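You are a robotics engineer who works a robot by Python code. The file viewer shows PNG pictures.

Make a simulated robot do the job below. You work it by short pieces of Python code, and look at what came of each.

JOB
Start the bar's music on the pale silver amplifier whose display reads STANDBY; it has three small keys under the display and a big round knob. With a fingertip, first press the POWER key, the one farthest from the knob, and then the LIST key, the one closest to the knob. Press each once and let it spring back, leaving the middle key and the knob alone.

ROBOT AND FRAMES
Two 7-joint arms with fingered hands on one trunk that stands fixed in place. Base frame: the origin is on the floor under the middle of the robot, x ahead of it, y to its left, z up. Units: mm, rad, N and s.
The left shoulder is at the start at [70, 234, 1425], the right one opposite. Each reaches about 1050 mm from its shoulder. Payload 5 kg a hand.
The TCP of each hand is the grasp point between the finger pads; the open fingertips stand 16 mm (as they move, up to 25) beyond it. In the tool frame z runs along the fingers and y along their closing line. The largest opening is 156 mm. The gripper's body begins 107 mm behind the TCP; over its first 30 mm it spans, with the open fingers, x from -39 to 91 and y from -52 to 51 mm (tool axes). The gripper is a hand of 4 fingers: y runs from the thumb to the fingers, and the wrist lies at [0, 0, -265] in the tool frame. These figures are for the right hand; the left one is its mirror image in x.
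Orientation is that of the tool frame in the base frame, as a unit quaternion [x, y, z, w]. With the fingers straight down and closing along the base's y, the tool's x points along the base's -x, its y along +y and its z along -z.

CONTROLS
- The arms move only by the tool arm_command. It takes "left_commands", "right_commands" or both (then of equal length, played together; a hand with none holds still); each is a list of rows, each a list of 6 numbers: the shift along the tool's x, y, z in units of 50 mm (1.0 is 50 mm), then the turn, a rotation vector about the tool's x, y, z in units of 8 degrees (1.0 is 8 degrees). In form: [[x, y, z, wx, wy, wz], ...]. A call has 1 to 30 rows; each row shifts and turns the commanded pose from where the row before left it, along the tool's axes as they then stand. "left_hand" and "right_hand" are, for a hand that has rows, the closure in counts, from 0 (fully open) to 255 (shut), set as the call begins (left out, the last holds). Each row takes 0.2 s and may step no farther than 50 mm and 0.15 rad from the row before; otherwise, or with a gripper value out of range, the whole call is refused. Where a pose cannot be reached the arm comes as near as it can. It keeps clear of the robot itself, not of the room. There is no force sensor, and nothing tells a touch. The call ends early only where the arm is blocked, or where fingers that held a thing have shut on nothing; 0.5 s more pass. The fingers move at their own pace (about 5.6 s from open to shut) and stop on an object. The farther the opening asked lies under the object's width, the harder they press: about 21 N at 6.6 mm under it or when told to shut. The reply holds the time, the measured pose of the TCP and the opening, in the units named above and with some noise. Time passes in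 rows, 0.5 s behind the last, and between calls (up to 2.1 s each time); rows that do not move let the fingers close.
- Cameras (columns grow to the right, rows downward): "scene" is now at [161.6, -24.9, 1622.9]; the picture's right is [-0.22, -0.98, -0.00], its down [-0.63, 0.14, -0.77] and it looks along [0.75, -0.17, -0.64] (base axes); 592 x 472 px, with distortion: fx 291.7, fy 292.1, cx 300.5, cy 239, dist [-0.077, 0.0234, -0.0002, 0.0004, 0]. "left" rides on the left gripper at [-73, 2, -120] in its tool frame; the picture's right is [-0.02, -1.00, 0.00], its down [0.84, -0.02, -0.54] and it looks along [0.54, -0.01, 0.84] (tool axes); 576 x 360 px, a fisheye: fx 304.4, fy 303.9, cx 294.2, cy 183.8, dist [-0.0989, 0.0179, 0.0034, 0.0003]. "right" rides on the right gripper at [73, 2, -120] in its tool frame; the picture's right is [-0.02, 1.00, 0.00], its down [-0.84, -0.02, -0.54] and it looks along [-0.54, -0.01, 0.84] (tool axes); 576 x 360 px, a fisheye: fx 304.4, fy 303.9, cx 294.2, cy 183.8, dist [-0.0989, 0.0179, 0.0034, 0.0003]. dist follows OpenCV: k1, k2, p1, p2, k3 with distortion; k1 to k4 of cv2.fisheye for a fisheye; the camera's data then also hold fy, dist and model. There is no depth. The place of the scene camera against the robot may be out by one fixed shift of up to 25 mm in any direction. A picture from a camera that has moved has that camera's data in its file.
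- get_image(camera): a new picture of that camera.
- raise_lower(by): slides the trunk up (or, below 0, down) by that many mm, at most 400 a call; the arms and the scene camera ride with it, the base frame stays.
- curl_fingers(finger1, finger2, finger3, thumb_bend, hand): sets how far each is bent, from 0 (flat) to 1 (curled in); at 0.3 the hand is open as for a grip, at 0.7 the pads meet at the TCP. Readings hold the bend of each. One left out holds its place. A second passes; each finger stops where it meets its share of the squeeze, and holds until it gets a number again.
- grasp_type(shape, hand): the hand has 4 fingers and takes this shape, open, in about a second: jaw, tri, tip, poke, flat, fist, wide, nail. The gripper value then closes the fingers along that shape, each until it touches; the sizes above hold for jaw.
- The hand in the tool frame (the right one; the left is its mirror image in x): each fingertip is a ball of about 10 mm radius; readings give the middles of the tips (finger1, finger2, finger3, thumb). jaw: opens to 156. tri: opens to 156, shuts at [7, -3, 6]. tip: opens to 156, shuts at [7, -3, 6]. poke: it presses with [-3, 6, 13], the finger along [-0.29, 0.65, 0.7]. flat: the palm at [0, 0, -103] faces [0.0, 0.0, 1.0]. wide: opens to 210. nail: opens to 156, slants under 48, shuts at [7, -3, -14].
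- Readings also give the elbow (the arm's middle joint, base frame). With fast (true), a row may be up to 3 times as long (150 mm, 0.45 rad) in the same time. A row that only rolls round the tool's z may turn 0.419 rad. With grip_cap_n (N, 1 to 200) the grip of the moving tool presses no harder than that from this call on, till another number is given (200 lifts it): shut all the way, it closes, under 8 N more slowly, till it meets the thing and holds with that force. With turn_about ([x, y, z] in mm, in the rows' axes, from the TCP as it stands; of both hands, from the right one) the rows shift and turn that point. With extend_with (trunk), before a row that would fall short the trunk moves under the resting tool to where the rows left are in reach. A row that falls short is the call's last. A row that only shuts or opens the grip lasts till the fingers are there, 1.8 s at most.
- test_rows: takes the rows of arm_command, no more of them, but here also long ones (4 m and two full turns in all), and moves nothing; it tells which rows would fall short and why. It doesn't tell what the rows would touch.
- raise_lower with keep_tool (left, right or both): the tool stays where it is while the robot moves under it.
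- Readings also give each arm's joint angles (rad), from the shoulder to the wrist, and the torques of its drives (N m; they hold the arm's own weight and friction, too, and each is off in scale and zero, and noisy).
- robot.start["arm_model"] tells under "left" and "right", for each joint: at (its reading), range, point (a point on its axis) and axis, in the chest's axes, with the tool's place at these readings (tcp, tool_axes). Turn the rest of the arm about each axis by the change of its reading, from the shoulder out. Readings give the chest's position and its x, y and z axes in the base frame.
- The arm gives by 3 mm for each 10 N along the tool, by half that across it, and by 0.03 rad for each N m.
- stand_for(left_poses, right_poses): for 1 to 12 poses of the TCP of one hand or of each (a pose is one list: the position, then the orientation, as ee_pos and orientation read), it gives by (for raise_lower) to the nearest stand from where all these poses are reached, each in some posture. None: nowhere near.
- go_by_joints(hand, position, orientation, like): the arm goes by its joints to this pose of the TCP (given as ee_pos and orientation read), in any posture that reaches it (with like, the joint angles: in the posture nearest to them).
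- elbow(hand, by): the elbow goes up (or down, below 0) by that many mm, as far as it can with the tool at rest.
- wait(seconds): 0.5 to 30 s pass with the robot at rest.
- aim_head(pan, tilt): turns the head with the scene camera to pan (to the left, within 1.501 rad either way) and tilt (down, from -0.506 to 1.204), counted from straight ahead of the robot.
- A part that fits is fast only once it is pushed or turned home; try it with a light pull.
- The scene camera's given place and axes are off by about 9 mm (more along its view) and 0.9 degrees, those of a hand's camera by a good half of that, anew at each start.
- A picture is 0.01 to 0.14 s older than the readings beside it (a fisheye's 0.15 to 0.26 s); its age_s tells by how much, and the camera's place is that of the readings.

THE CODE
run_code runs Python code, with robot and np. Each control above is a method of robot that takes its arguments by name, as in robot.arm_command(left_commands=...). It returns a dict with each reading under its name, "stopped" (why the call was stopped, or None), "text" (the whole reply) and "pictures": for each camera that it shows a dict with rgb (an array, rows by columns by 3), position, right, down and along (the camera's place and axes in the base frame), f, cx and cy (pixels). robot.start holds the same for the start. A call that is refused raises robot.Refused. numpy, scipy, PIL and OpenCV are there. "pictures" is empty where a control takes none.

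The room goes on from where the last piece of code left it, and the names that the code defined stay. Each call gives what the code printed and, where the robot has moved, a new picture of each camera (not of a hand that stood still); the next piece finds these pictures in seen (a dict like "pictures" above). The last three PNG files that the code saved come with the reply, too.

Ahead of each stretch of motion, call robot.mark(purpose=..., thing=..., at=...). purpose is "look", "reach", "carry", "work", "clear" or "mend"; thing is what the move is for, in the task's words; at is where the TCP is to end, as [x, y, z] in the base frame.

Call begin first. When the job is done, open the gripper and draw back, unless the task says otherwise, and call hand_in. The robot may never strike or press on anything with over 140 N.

Request:
begin()

```text
The code runs in /workdir/runs/start0.
clock: 0.0
left_ee_pos: [613.0, 74.4, 1342.5]
left_orientation: [-0.001, 1.0, 0.001, -0.001]
left_finger_gap: 155.6
left_shape: jaw
left_bend: [0.3, 0.3, 0.3, 0.3]
left_fingertips: [[-22.3, 88.2, 6.1], [21.0, 88.0, 5.7], [21.8, -87.7, 6.6], [-21.9, -87.8, 6.8]]
left_joint angles: [1.82, 0.6, -1.504, 1.421, -1.393, 1.805, -0.721]
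left_joint torques: [22.75, 1.58, 15.8, -2.33, 1.37, -0.33, 0.04]
left_elbow: [367.6, 407.9, 1505.5]
right_ee_pos: [428.2, -318.6, 1326.1]
right_orientation: [0.0, 1.0, 0.0, 0.0]
right_finger_gap: 155.9
right_shape: jaw
right_bend: [0.3, 0.3, 0.3, 0.3]
right_fingertips: [[22.7, 87.0, 5.2], [-22.0, 87.5, 6.2], [-21.7, -86.5, 5.0], [22.4, -86.8, 6.2]]
right_joint angles: [0.019, 1.796, 0.298, 2.08, -1.215, 1.728, 2.142]
right_joint torques: [12.88, 14.84, 12.9, -4.82, 1.19, 0.06, -0.03]
right_elbow: [101.1, -573.3, 1516.0]
trunk travel left (down, up): [-810.0, 130.0]
chest position: [0.8, -0.7, 1424.1]
chest axes: [[1.0, 0.0, -0.0001], [0.0, 1.0, 0.0001], [0.0001, -0.0001, 1.0]]
head pan, tilt: [-0.218, 0.696]
at 0 s; pictures: scene, right, left
```

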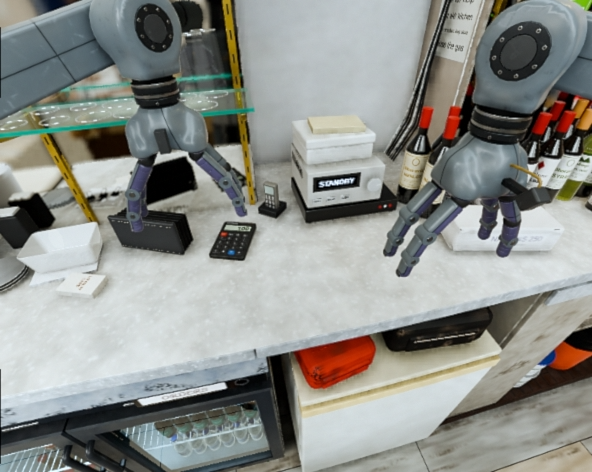

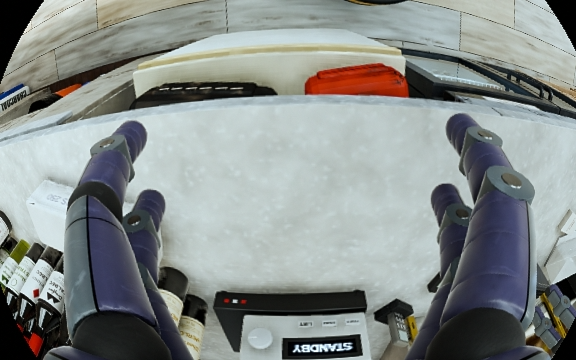

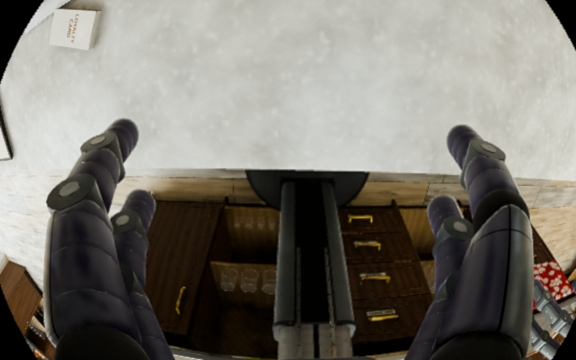

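```python
from PIL import Image
import cv2
st=robot.start
print(st.keys())
for k,p in st['pictures'].items():
    print(k,{a:b for a,b in p.items() if a!='rgb'})
print(st['arm_model'])
def crop(p,box,s,name):
    im=Image.fromarray(np.array(p['rgb'],dtype=np.uint8)).crop(box)
    im=im.resize((im.width*s,im.height*s),Image.BICUBIC); im.save(name)
crop(st['pictures']['scene'],(280,105,410,235),8,'a.png')
crop(st['pictures']['right'],(205,275,385,360),7,'b.png')
```

```text
dict_keys(['stopped', 'text', 'clock', 'left_ee_pos', 'left_orientation', 'left_finger_gap', 'left_shape', 'left_bend', 'left_fingertips', 'left_joint angles', 'left_joint torques', 'left_elbow', 'right_ee_pos', 'right_orientation', 'right_finger_gap', 'right_shape', 'right_bend', 'right_fingertips', 'right_joint angles', 'right_joint torques', 'right_elbow', 'trunk travel left (down, up)', 'chest position', 'chest axes', 'head pan, tilt', 'pictures', 'arm_model'])
scene {'position': array([ 161.6,  -24.9, 1622.9]), 'right': array([-2.167e-01, -9.762e-01, -1.000e-04]), 'down': array([-0.6266,  0.1391, -0.7669]), 'along': array([ 0.7487, -0.1661, -0.6418]), 'f': 291.7, 'cx': 300.5, 'cy': 239.0, 'fy': 292.1, 'dist': array([-0.077 ,  0.0234, -0.0002,  0.0004,  0.    ]), 'model': 'radial', 'age_s': 0.094}
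right {'position': array([ 355.2, -317. , 1445.1]), 'right': array([ 2.490e-02,  9.997e-01, -1.000e-04]), 'down': array([ 0.8386, -0.0208,  0.5445]), 'along': array([ 0.5443, -0.0136, -0.8388]), 'f': 304.4, 'cx': 294.2, 'cy': 183.8, 'fy': 303.9, 'dist': array([-0.0989,  0.0179,  0.0034,  0.0003]), 'model': 'fisheye', 'age_s': 0.18}
left {'position': array([ 687.2,   75.3, 1462.1]), 'right': array([ 2.550e-02, -9.997e-01,  1.000e-04]), 'down': array([-0.8388, -0.0213,  0.544 ]), 'along': array([-0.5439, -0.014 , -0.839 ]), 'f': 304.4, 'cx': 294.2, 'cy': 183.8, 'fy': 303.9, 'dist': array([-0.0989,  0.0179,  0.0034,  0.0003]), 'model': 'fisheye', 'age_s': 0.192}
{'left': {'at': [1.82108, 0.60004, -1.50378, 1.42087, -1.3933, 1.80537, -0.72134], 'range': [[-1.15192, 2.96706], [-0.40143, 2.56563], [-2.56563, 2.56563], [0.03491, 2.51327], [-2.86234, 2.86234], [-2.00713, 2.00713], [-3.00197, 3.00197]], 'point': [[69.8, 157.2, 0.1], [69.8, 233.8, 0.1], [154.1, 293.3, 21.6], [368.1, 405.2, 78.6], [478.4, 328.8, 115.7], [612.2, 74.3, 182.7], [612.2, 74.3, 127.7]], 'axis': [[0.0, -1.0, 0.0001], [-0.2478, 0.0001, 0.9688], [-0.7996, -0.5647, -0.2044], [0.2839, -0.0554, -0.9573], [-0.6428, 0.7298, -0.2328], [0.7505, 0.6609, -0.0002], [-0.0001, 0.0004, 1.0]], 'slides': [False, False, False, False, False, False, False], 'tcp': [612.2, 74.2, -82.0], 'tool_axes': [[-1.0, -0.0007, -0.0001], [-0.0007, 1.0, -0.0004], [0.0001, -0.0004, -1.0]]}, 'right': {'at': [0.0192, 1.79612, 0.2988, 2.08078, -1.21475, 1.72875, 2.14169], 'range': [[-1.15192, 2.96706], [-0.40143, 2.56563], [-2.56563, 2.56563], [0.03491, 2.51327], [-2.86234, 2.86234], [-2.00713, 2.00713], [-3.00197, 3.00197]], 'point': [[69.8, -156.8, 0.1], [69.8, -233.4, 0.1], [69.3, -336.2, 23.7], [99.4, -573.8, 88.7], [226.9, -528.5, 121.3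], [429.2, -318.2, 166.6], [429.2, -318.2, 111.6]], 'axis': [[0.0, -1.0, 0.0001], [-0.9998, 0.0, -0.0194], [-0.0043, -0.9747, 0.2236], [-0.3125, 0.2137, 0.9256], [0.8312, 0.5332, 0.1575], [-0.5399, 0.8417, 0.0], [0.0002, 0.0002, -1.0]], 'slides': [False, False, False, False, False, False, False], 'tcp': [429.2, -318.2, -98.0], 'tool_axes': [[-1.0, 0.0006, -0.0002], [0.0006, 1.0, 0.0002], [0.0002, 0.0002, -1.0]]}}
at 0 s; pictures: a.png, b.png
```

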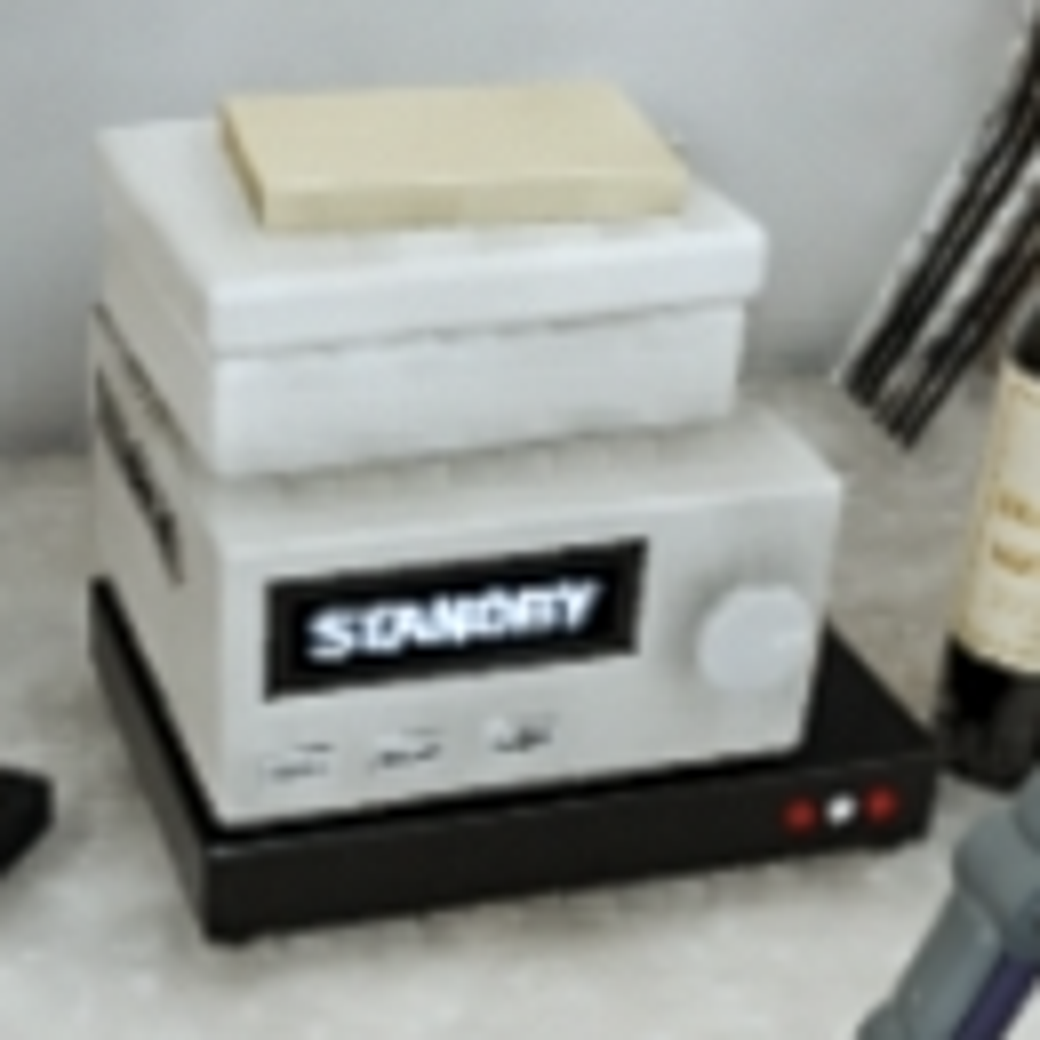

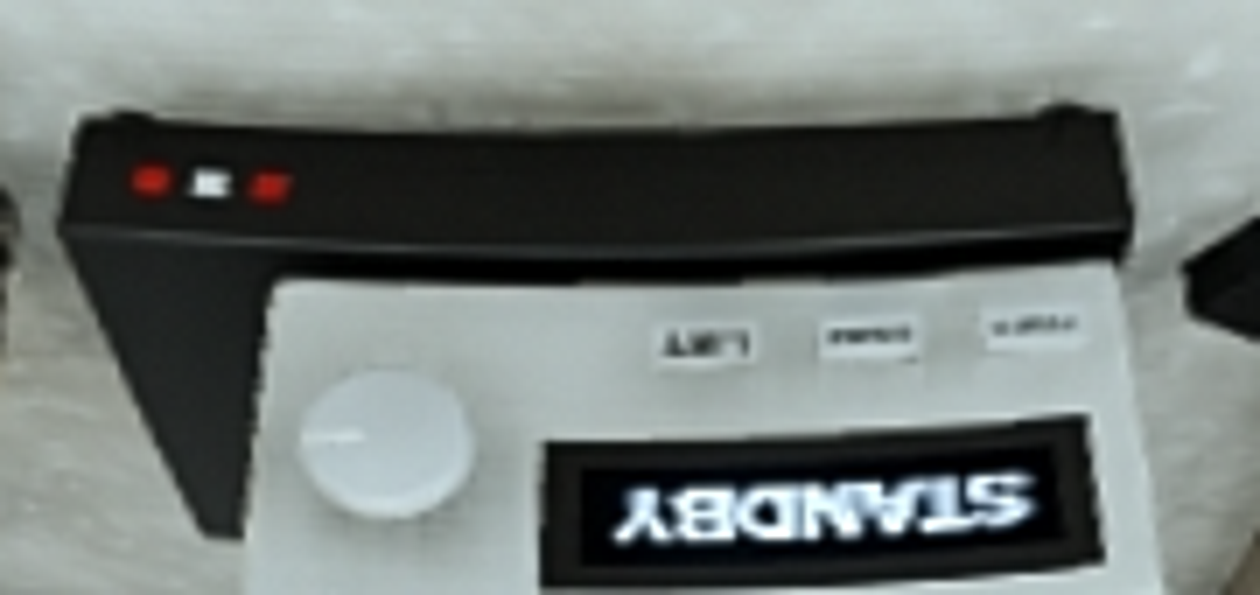

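```python
from scipy.spatial.transform import Rotation as Rot
np.set_printoptions(precision=3,suppress=True,linewidth=150)
def Kof(p): return np.array([[p['f'],0,p['cx']],[0,p.get('fy',p['f']),p['cy']],[0,0,1.]])
def Rof(p): return np.array([p['right'],p['down'],p['along']]).T
def ray(p,uv):
    pt=np.array([[uv]],float)
    if p['model']=='fisheye': n=cv2.fisheye.undistortPoints(pt,Kof(p),np.array(p['dist'],float))[0,0]
    else: n=cv2.undistortPoints(pt,Kof(p),np.array(p['dist'],float))[0,0]
    d=Rof(p)@np.array([n[0],n[1],1.]); return np.array(p['position'],float),d/np.linalg.norm(d)
def proj(p,X):
    c=(np.atleast_2d(X)-p['position'])@Rof(p)
    if p['model']=='fisheye': uv=cv2.fisheye.projectPoints(c[None],np.zeros(3),np.zeros(3),Kof(p),np.array(p['dist'],float))[0]
    else: uv=cv2.projectPoints(c,np.zeros(3),np.zeros(3),Kof(p),np.array(p['dist'],float))[0]
    return uv.reshape(-1,2)
def tri(obs):
    A=np.zeros((3,3));b=np.zeros(3);rs=[ray(p,uv) for p,uv in obs]
    for o,d in rs:
        M=np.eye(3)-np.outer(d,d);A+=M;b+=M@o
    X=np.linalg.solve(A,b)
    return X,[round(float(np.linalg.norm(np.cross(X-o,d))),1) for o,d in rs]
S0=st['pictures']['scene'];R0=st['pictures']['right']
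a=lambda x,y:(280+x/8-.5,105+y/8-.5)
b=lambda x,y:(205+x/7-.5,275+y/7-.5)
pts={'power':(a(300,762),b(1033,326)),'mid':(a(407,750),b(869,336)),'list':(a(522,738),b(705,345)),
'knob':(a(757,640),b(386,443)),'dispBL':(a(266,699),b(1087,415)),'dispBR':(a(637,652),b(544,442)),'dispTL':(a(268,581),b(1105,561)),'dispTR':(a(648,538),b(540,588)),
'led':(a(841,809),b(210,184)),'ampBL':(a(220,826),b(1113,260)),'ampBR':(a(800,750),b(277,281)),'blkTL':(a(203,850),b(1132,225)),'blkTR':(a(937,752),b(60,230)),'blkBL':(a(205,935),b(1115,113))}
for k,(u,v) in pts.items(): print(k,*tri([(S0,u),(R0,v)]))
im=Image.fromarray(S0['rgb']).resize((592*2,472*2),Image.BICUBIC);im.save('a.png')
```

```text
power [ 841.827 -223.99  1169.943] [5.5, 5.5]
mid [ 849.483 -266.524 1164.822] [5.4, 5.4]
list [ 847.434 -309.807 1166.152] [4.8, 4.8]
knob [ 834.579 -390.163 1204.64 ] [4.8, 4.8]
dispBL [ 846.568 -211.789 1196.147] [4.3, 4.3]
dispBR [ 850.548 -351.77  1195.193] [4.9, 4.9]
dispTL [ 849.463 -211.743 1240.717] [4.3, 4.3]
dispTR [ 857.521 -352.669 1237.275] [4.9, 4.9]
led [ 846.563 -446.997 1115.456] [5.8, 5.8]
ampBL [ 850.396 -197.175 1143.031] [3.7, 3.7]
ampBR [ 850.225 -425.535 1144.484] [4.5, 4.5]
blkTL [ 848.969 -190.649 1133.392] [4.5, 4.5]
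blkTR [ 863.311 -494.449 1124.898] [6.0, 6.0]
blkBL [ 844.202 -190.978 1097.025] [5.4, 5.4]
at 0 s; pictures: a.png
```

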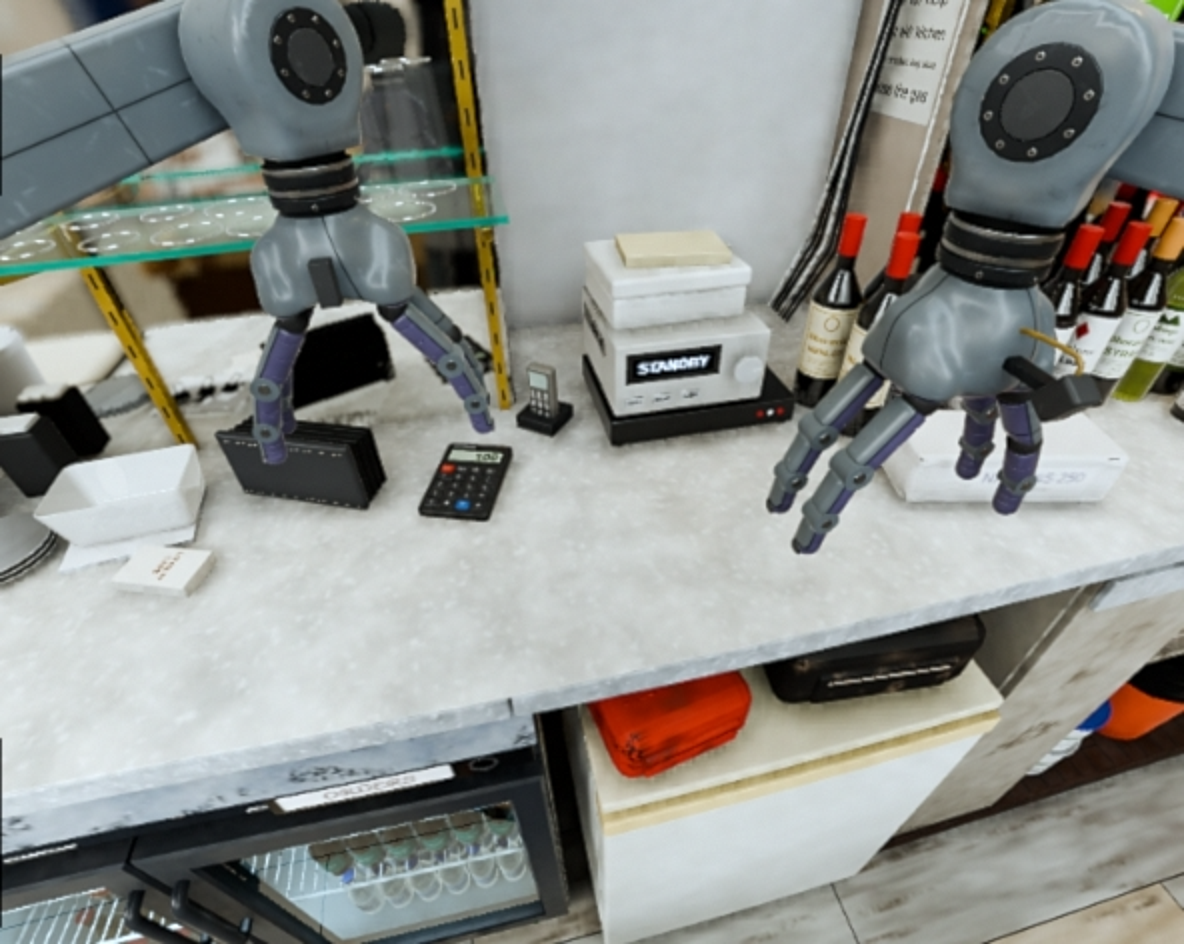

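```python
def avg(cam,n=6):
    ps=[robot.get_image(camera=cam)['pictures'][cam] for i in range(n)]
    p=dict(ps[-1]); p['rgb']=np.mean([q['rgb'] for q in ps],0).round().astype(np.uint8)
    for k in ['position','right','down','along']: p[k]=np.mean([q[k] for q in ps],0)
    return p
S0a=avg('scene',4);R0a=avg('right',4)
print(R0a['position'],R0a['along'],S0a['position'],S0a['along'])
robot.mark(purpose='reach',thing='POWER key of the amplifier',at=[790,-224,1170])
r=robot.grasp_type(shape='poke',hand='right')
print(r['text'])
S1=avg('scene',3);R1=avg('right',3)
crop(S1,(370,110,570,290),5,'a.png')
```

```text
[ 355.2 -317.  1445.1] [ 0.544 -0.014 -0.839] [ 161.6  -24.9 1622.9] [ 0.749 -0.166 -0.642]
clock: 1.6
left_ee_pos: [612.9, 74.4, 1342.5]
left_orientation: [-0.001, 1.0, 0.001, -0.001]
left_finger_gap: 155.6
left_shape: jaw
left_bend: [0.3, 0.3, 0.3, 0.3]
left_fingertips: [[-22.3, 88.2, 6.1], [21.0, 88.0, 5.7], [21.8, -87.7, 6.6], [-21.9, -87.8, 6.8]]
left_joint angles: [1.82, 0.6, -1.504, 1.421, -1.393, 1.805, -0.721]
left_joint torques: [22.99, 1.17, 15.49, -2.83, 1.4, -0.42, 0.07]
left_elbow: [367.6, 407.9, 1505.5]
right_ee_pos: [428.2, -318.6, 1326.2]
right_orientation: [0.0, 1.0, 0.0, 0.0]
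right_finger_gap: 0.0
right_shape: poke
right_bend: [0.78, 0.8, 0.8, 0.31]
right_fingertips: [[22.1, 14.1, -33.6], [-22.0, 11.8, -38.0], [-22.4, -11.6, -36.4], [0.8, -0.8, 4.1]]
right_joint angles: [0.019, 1.796, 0.298, 2.08, -1.215, 1.73, 2.142]
right_joint torques: [12.72, 14.42, 12.57, -5.06, 1.14, 0.03, 0.0]
right_elbow: [101.1, -573.3, 1516.0]
trunk travel left (down, up): [-810.0, 130.0]
chest position: [0.8, -0.7, 1424.1]
chest axes: [[1.0, 0.0, -0.0001], [0.0, 1.0, 0.0001], [0.0001, -0.0001, 1.0]]
head pan, tilt: [-0.218, 0.696]
at 2 s; pictures: scene, right, a.png
```

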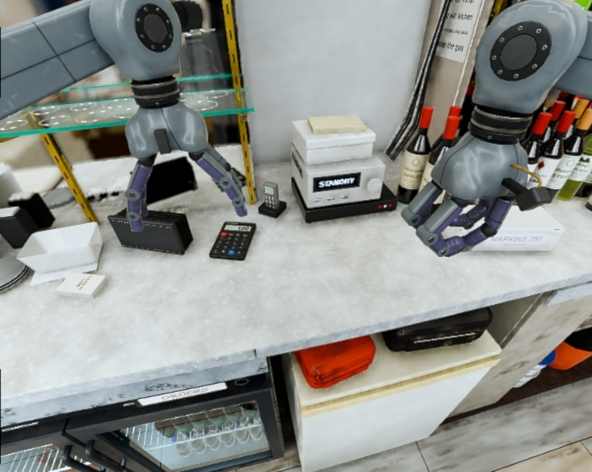

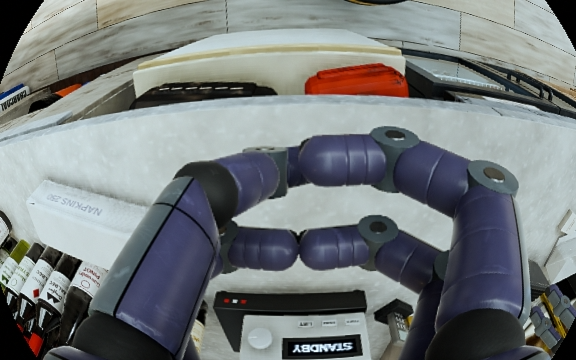

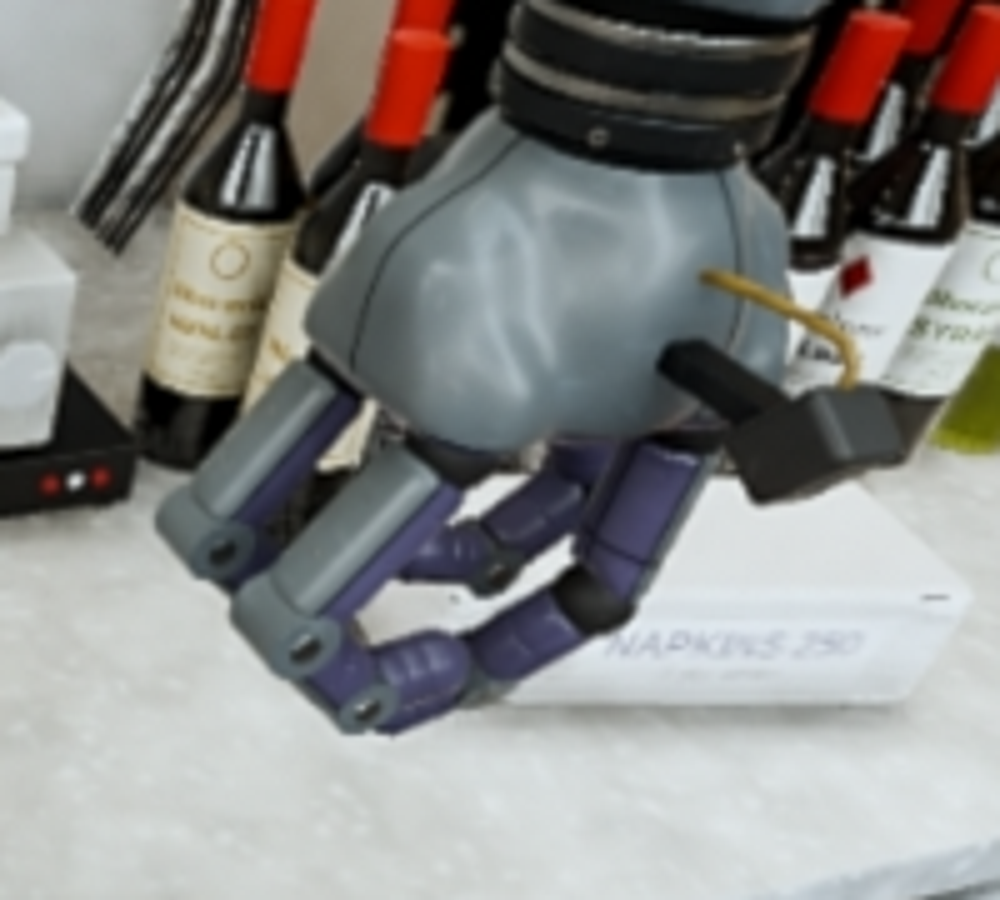

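```python
def pose(r): return np.array(r['right_ee_pos'],float),Rot.from_quat(r['right_orientation'])
P,Q=pose(r)
def tool_pt(p,uv,x,P,Q):
    o,d=ray(p,uv);o=Q.inv().apply(o-P);d=Q.inv().apply(d)
    return o+d*(x-o[0])/d[0]
for n,uv,x in [('f1 dip',(396,135),33),('f1 pip',(494,173),34),('f2 dip',(378,227),-11),('f3 dip',(222,229),-11),('f1tip',(325,160),22),('f2tip',(320,248),-22),('f3tip',(279,248),-22)]:
    print(n,tool_pt(R1,uv,x,P,Q))
print(proj(R1,P+Q.apply(r['right_fingertips'])))
def onz(p,uv,z):
    o,d=ray(p,uv);return o+d*(z-o[2])/d[2]
for n,uv in [('edge',(256,349)),('edge',(400,317)),('edge',(545,284)),('nap',(453,251)),('nap',(551,250)),('phone',(276,218)),('calc',(244,260)),('bottle',(408,203))]:
    print(n,onz(S0,uv,1088))
for uv in [(150,108),(290,97),(420,101)]: print(onz(R0,uv,1088))
am=st['arm_model']['right']
def fk(q,chest=np.array(st['chest position'])):
    Rr=np.eye(3);t=np.zeros(3);pts=[]
    for i in range(7):
        ax=Rr@np.array(am['axis'][i]);pt=Rr@np.array(am['point'][i])+t;pts.append(pt+chest)
        M=Rot.from_rotvec(ax/np.linalg.norm(ax)*(q[i]-am['at'][i])).as_matrix()
        Rr=M@Rr;t=M@(t-pt)+pt
    return Rr@np.array(am['tcp'])+t+chest,Rot.from_matrix(Rr@np.array(am['tool_axes']).T),np.array(pts)
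def rows_path(poses):
    rows=[]
    for (p0,q0),(p1,q1) in zip(poses[:-1],poses[1:]):
        rows.append([float(v) for v in np.r_[q0.inv().apply(p1-p0)/50,(q0.inv()*q1).as_rotvec()/np.radians(8)]])
    return rows
def line(p0,q0,p1,q1,n,smooth=True):
    rv=(q0.inv()*q1).as_rotvec();out=[]
    for i in range(n+1):
        s=i/n
        if smooth: s=0.5*s+0.5*(3*s*s-2*s**3)
        out.append((p0+(np.array(p1)-p0)*s,q0*Rot.from_rotvec(rv*s)))
    return out
def ori(pitch,roll=0,yaw=0):
    return Rot.from_euler('z',yaw,degrees=True)*Rot.from_euler('y',90+pitch,degrees=True)*Rot.from_euler('z',roll,degrees=True)
print(ori(20).as_matrix())
for roll in [0,-90,90,179,-179]:
    t=robot.test_rows(right_commands=rows_path(line(P,Q,[760,-224,1185],ori(20,roll),30)))
    print(roll,t['text'])
crop(R1,(150,100,450,300),4,'a.png')
```

```text
f1 dip [ 33.     35.362 -28.097]
f1 pip [ 34.     61.119 -55.233]
f2 dip [-11.     35.245 -24.835]
f3 dip [-11.    -31.386 -24.013]
f1tip [ 22.     11.158 -25.499]
f2tip [-22.     10.576 -24.899]
f3tip [-22.     -7.436 -24.371]
[[336.028 171.377]
 [324.88  270.067]
 [268.041 268.822]
 [292.875 170.065]]
edge [ 472.577   -3.227 1088.   ]
edge [ 478.99  -318.319 1088.   ]
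edge [ 480.877 -723.958 1088.   ]
nap [ 643.192 -565.135 1088.   ]
nap [ 582.306 -851.829 1088.   ]
phone [ 902.038 -110.645 1088.   ]
calc [ 733.714    0.951 1088.   ]
bottle [ 892.069 -560.607 1088.   ]
[ 459.577 -514.879 1088.   ]
[ 460.732 -324.764 1088.   ]
[ 461.508 -154.809 1088.   ]
[[-0.342  0.     0.94 ]
 [ 0.     1.     0.   ]
 [-0.94   0.    -0.342]]
0 right hand would fall short: row 26, 27, 28, 29, 30 (row 26: joint 1, 7 at its end (1 is at the shoulder); short by 8.0 mm and 0.035 rad; another posture of the arm reaches the last pose; with extend_with the robot looks for a place from which the rows are in reach)
right fingertips at the last pose, as now bent (base frame): [[722.0, -210.0, 1176.0], [734.0, -212.0, 1219.0], [734.0, -236.0, 1219.0], [766.0, -225.0, 1183.0]]
-90 right hand would fall short: row 30 (row 30: joint 2, 5 at its end (1 is at the shoulder); short by 4.0 mm and 0.035 rad; another posture of the arm reaches the last pose; with extend_with the robot looks for a place from which the rows are in reach)
right fingertips at the last pose, as now bent (base frame): [[724.0, -246.0, 1183.0], [722.0, -202.0, 1186.0], [731.0, -202.0, 1209.0], [766.0, -225.0, 1184.0]]
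90 every row is in reach
right fingertips at the last pose, as now bent (base frame): [[734.0, -202.0, 1210.0], [731.0, -246.0, 1209.0], [722.0, -246.0, 1187.0], [766.0, -223.0, 1183.0]]
179 right hand would fall short: row 24, 25, 26, 27, 28, 29, 30 (row 24: joint 1, 7 at its end (1 is at the shoulder); short by 4.0 mm and 0.017 rad; another posture of the arm reaches the last pose; with extend_with the robot looks for a place from which the rows are in reach)
right fingertips at the last pose, as now bent (base frame): [[737.0, -238.0, 1218.0], [719.0, -236.0, 1178.0], [719.0, -212.0, 1177.0], [766.0, -223.0, 1185.0]]
-179 every row is in reach
right fingertips at the last pose, as now bent (base frame): [[737.0, -238.0, 1217.0], [719.0, -235.0, 1177.0], [719.0, -211.0, 1178.0], [766.0, -223.0, 1185.0]]
at 2 s; pictures: scene, a.png
```

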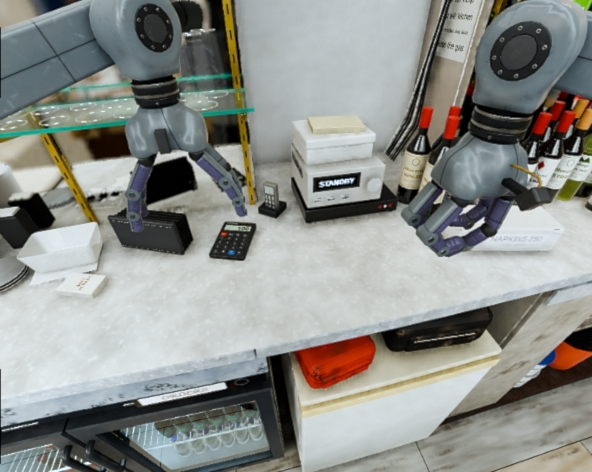

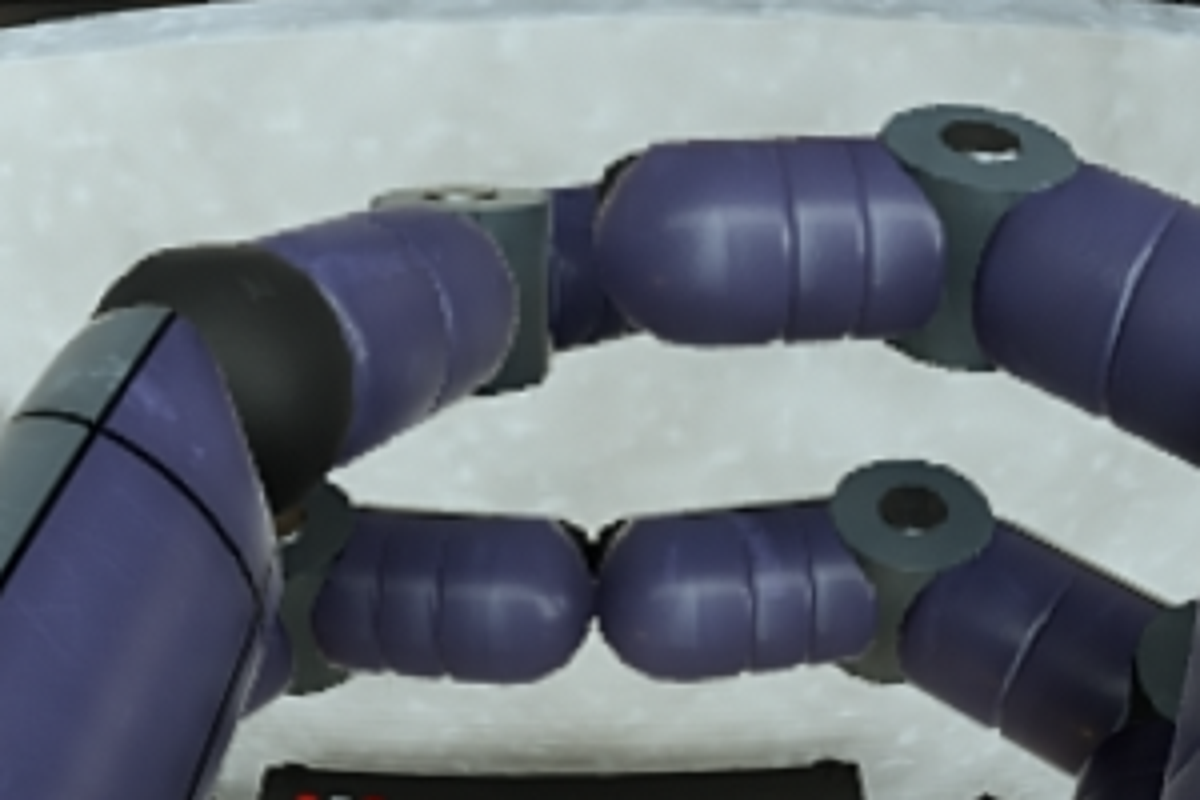

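```python
from PIL import ImageDraw
def show(p,box,s,name,X=None,rad=None,uv=None,gamma=1.0):
    arr=(255*(np.array(p['rgb'])/255.)**gamma).astype(np.uint8)
    im=Image.fromarray(arr).crop(box);im=im.resize((im.width*s,im.height*s),Image.BICUBIC);d=ImageDraw.Draw(im)
    if X is not None:
        X=np.atleast_2d(X)
        for x,(u,v) in zip(X,proj(p,X)):
            cu,cv=(u+.5-box[0])*s,(v+.5-box[1])*s
            d.line([cu-6,cv,cu+6,cv],fill='red');d.line([cu,cv-6,cu,cv+6],fill='red')
            if rad:
                n=x-p['position'];n/=np.linalg.norm(n);e1=np.cross(n,[.3,.2,1]);e1/=np.linalg.norm(e1);e2=np.cross(n,e1)
                t=np.linspace(0,2*np.pi,40);c=proj(p,x+rad*(np.outer(np.cos(t),e1)+np.outer(np.sin(t),e2)))
                d.line([tuple(z) for z in (c+.5-box[:2])*s],fill='lime')
    if name: im.save(name)
    return im
jaw=np.array([[22,88,6],[-22,88,6],[-22,-88,6],[22,-88,6.]])
i1=show(R0a,(80,100,190,240),6,None,P+Q.apply(jaw),10,gamma=.7);i2=show(R0a,(405,100,515,240),6,None,P+Q.apply(jaw),10,gamma=.7)
Image.fromarray(np.hstack([i1,i2])).save('a.png')
PL=np.array(st['left_ee_pos']);QL=Rot.from_quat(st['left_orientation'])
show(S0a,(370,200,530,290),8,'b.png',P+Q.apply(jaw),10,gamma=.7)
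show(S0a,(110,165,270,255),8,'c.png',PL+QL.apply(jaw),10,gamma=.7)
```

```text
at 2 s; pictures: a.png, b.png, c.png
```

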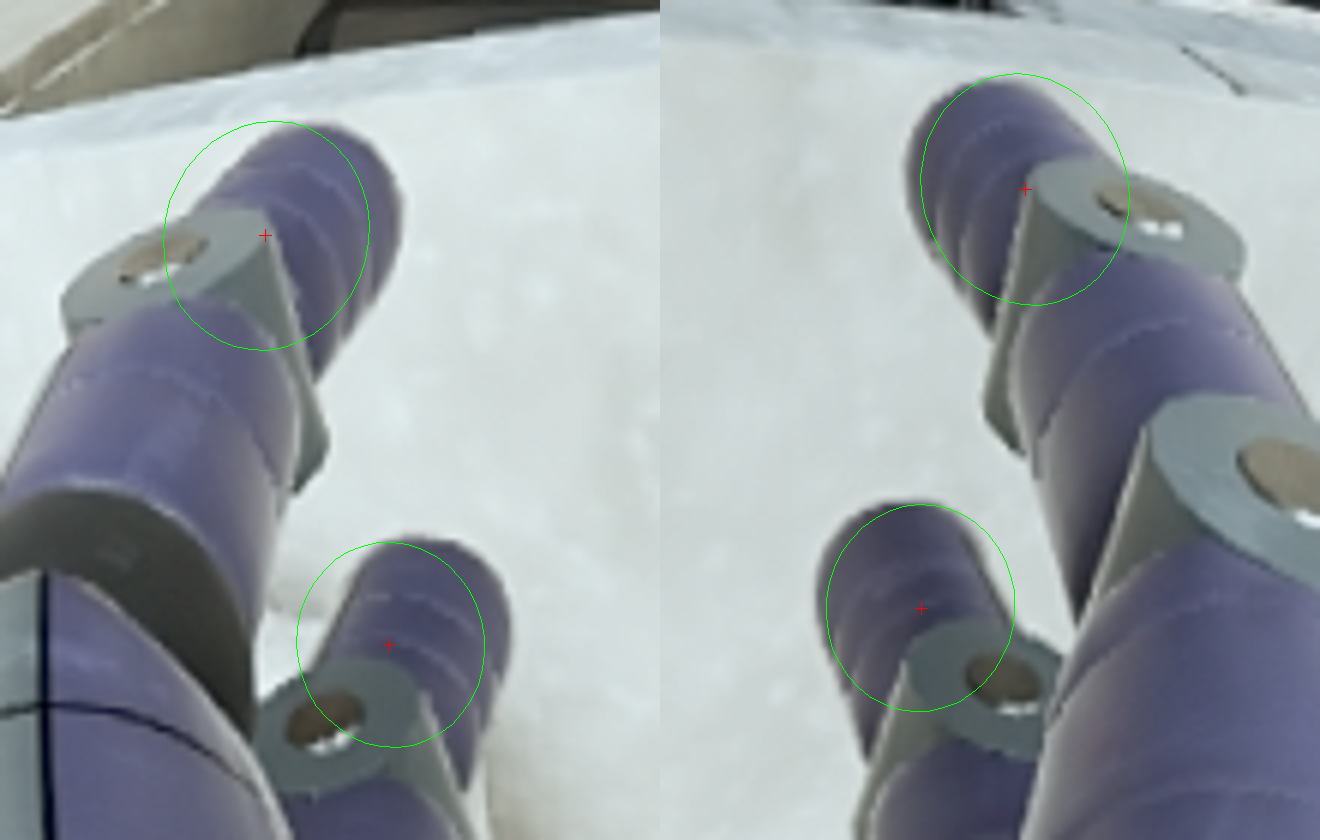

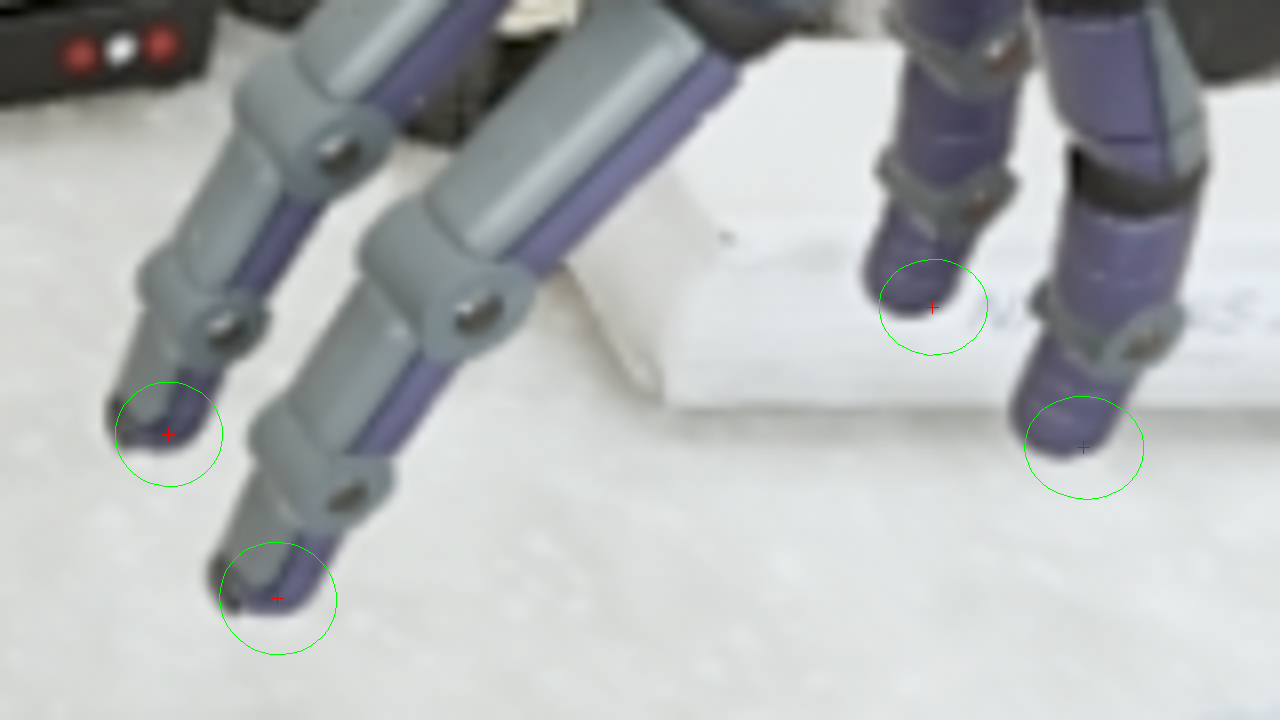

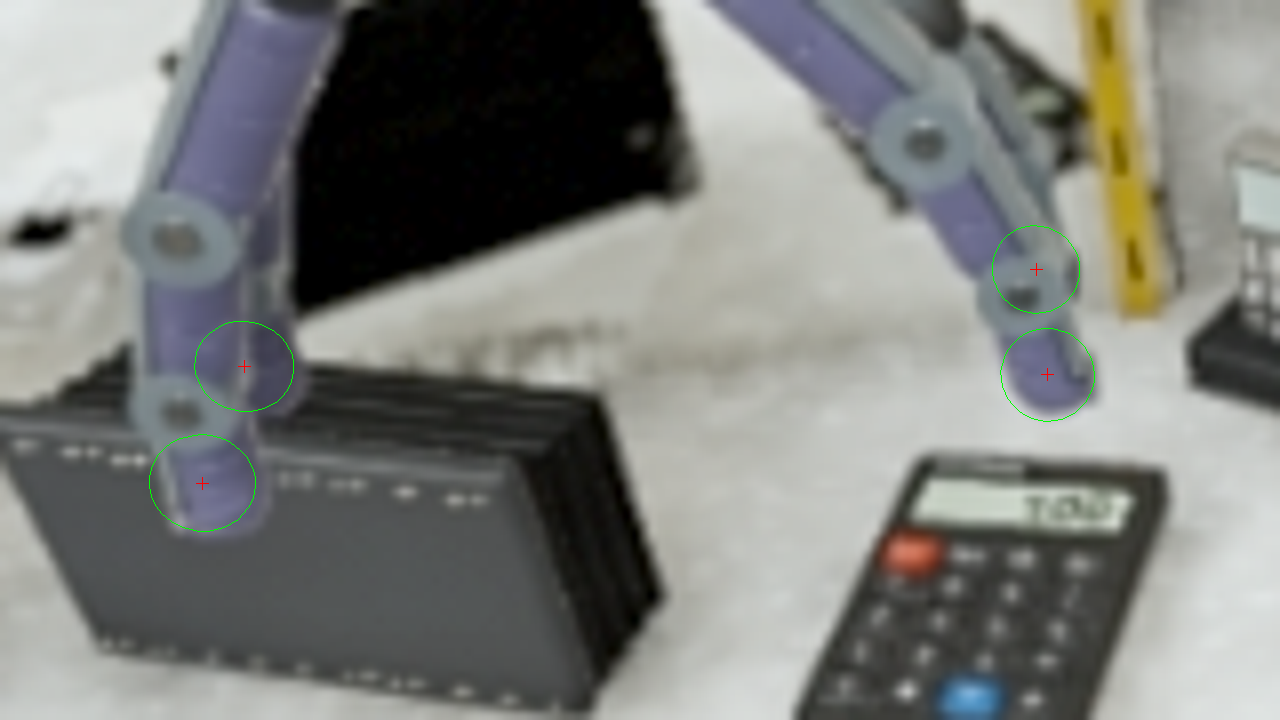

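```python
g=robot.get_image(camera='right');print(g['text'],g.keys())
R1=avg('right',3);S1=avg('scene',3)
tips=np.array(g.get('right_fingertips',r['right_fingertips']))
show(R1,(200,110,420,290),6,'a.png',P+Q.apply(tips),10,gamma=.7)
show(S1,(390,190,530,280),8,'b.png',P+Q.apply(tips),10,gamma=.7)
```

```text
taken dict_keys(['stopped', 'text', 'taken', 'pictures'])
at 2 s; pictures: a.png, b.png
```

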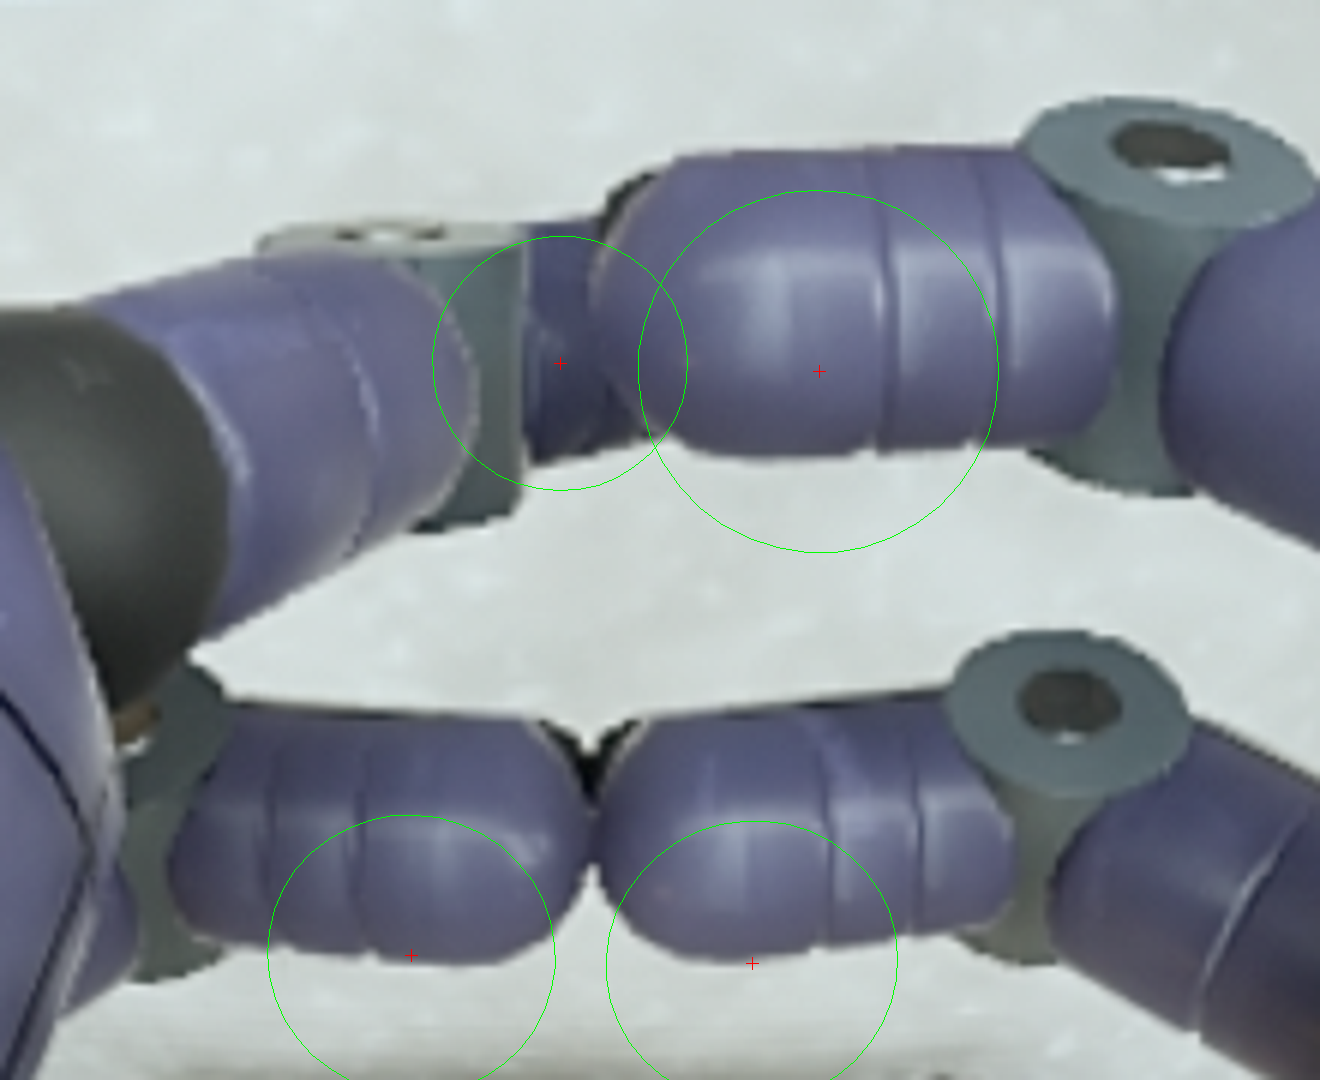

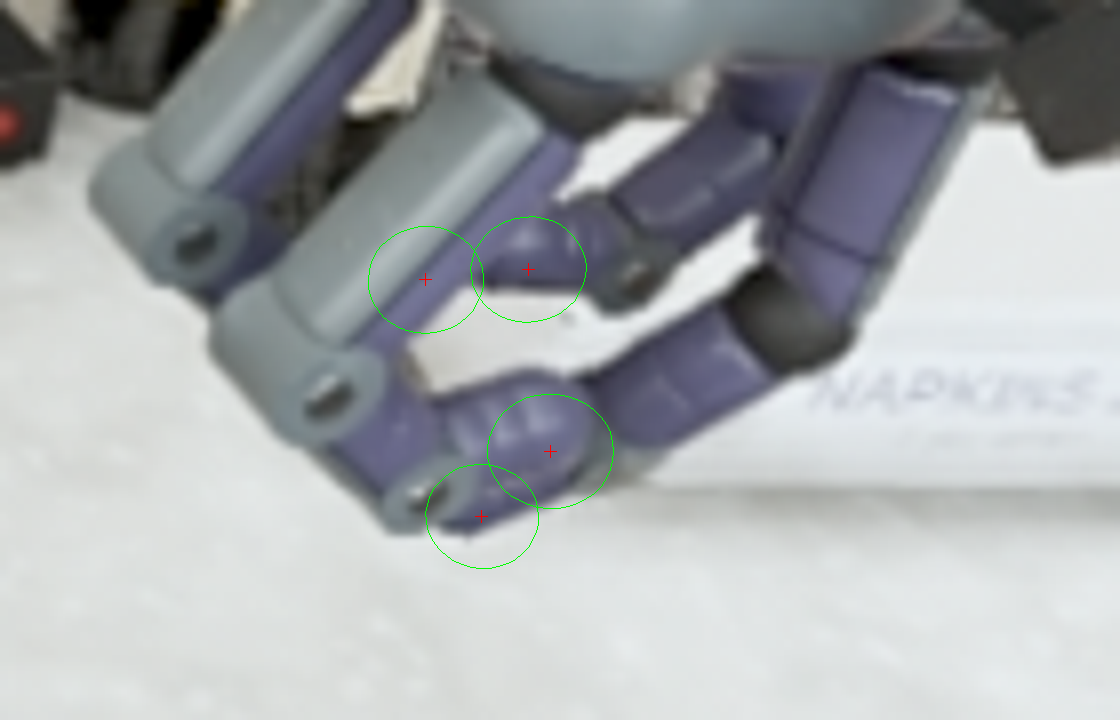

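```python
Qp=ori(25,90)
T1=np.array([738,-224,1195.])
rows=rows_path(line(P,Q,T1,Qp,18))
t=robot.test_rows(right_commands=rows+rows_path(line(T1,Qp,[838,-224,1167],Qp,4))+rows_path(line(np.array([838,-224,1167.]),Qp,[838,-310,1167],Qp,4)));print(t['text'])
if 'every row' in t['text']:
    robot.mark(purpose='reach',thing='POWER key of the amplifier',at=T1.tolist())
    r2=robot.arm_command(right_commands=rows);print(r2['text'])
    cmdP=T1.copy()
    S2=avg('scene',3);R2=avg('right',4)
    P2,Q2=pose(r2)
    show(R2,(150,40,450,300),4,'a.png',[[847,-224,1167],[847,-267,1167],[847,-310,1167]])
    show(S2,(250,110,450,290),5,'b.png',P2+Q2.apply(r2['right_fingertips']),10)
```

```text
every row is in reach
right fingertips at the last pose, as now bent (base frame): [[814.0, -288.0, 1194.0], [811.0, -332.0, 1194.0], [800.0, -332.0, 1172.0], [843.0, -309.0, 1164.0]]
clock: 7.3
left_ee_pos: [613.3, 74.4, 1342.3]
left_orientation: [-0.001, 1.0, 0.001, -0.001]
left_finger_gap: 155.6
left_shape: jaw
left_bend: [0.3, 0.3, 0.3, 0.3]
left_fingertips: [[-22.3, 88.2, 6.1], [21.0, 88.0, 5.7], [21.8, -87.7, 6.6], [-21.9, -87.8, 6.8]]
left_joint angles: [1.82, 0.599, -1.504, 1.419, -1.393, 1.805, -0.723]
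left_joint torques: [22.65, 1.69, 15.56, -2.51, 1.4, -0.26, 0.07]
left_elbow: [367.6, 407.9, 1505.5]
right_ee_pos: [739.3, -223.1, 1194.6]
right_orientation: [0.599, 0.595, 0.378, 0.38]
right_finger_gap: 0.0
right_shape: poke
right_bend: [0.8, 0.81, 0.81, 0.3]
right_fingertips: [[22.2, 13.4, -38.6], [-22.2, 12.7, -39.6], [-22.8, -13.0, -40.1], [-0.1, 0.5, 5.5]]
right_joint angles: [-0.789, 2.414, 0.222, 2.119, -0.017, -0.808, 2.403]
right_joint torques: [22.6, 5.03, 10.21, -4.02, -0.64, -1.14, 0.05]
right_elbow: [285.0, -458.7, 1589.1]
right joints allow a turn about the tool's z of: [1.047, -5.585]
trunk travel left (down, up): [-810.0, 130.0]
chest position: [0.9, -0.6, 1424.0]
chest axes: [[1.0, -0.0001, -0.0002], [0.0001, 1.0, 0.0], [0.0002, 0.0, 1.0]]
head pan, tilt: [-0.218, 0.696]
at 7 s; pictures: scene, right, a.png, b.png
```

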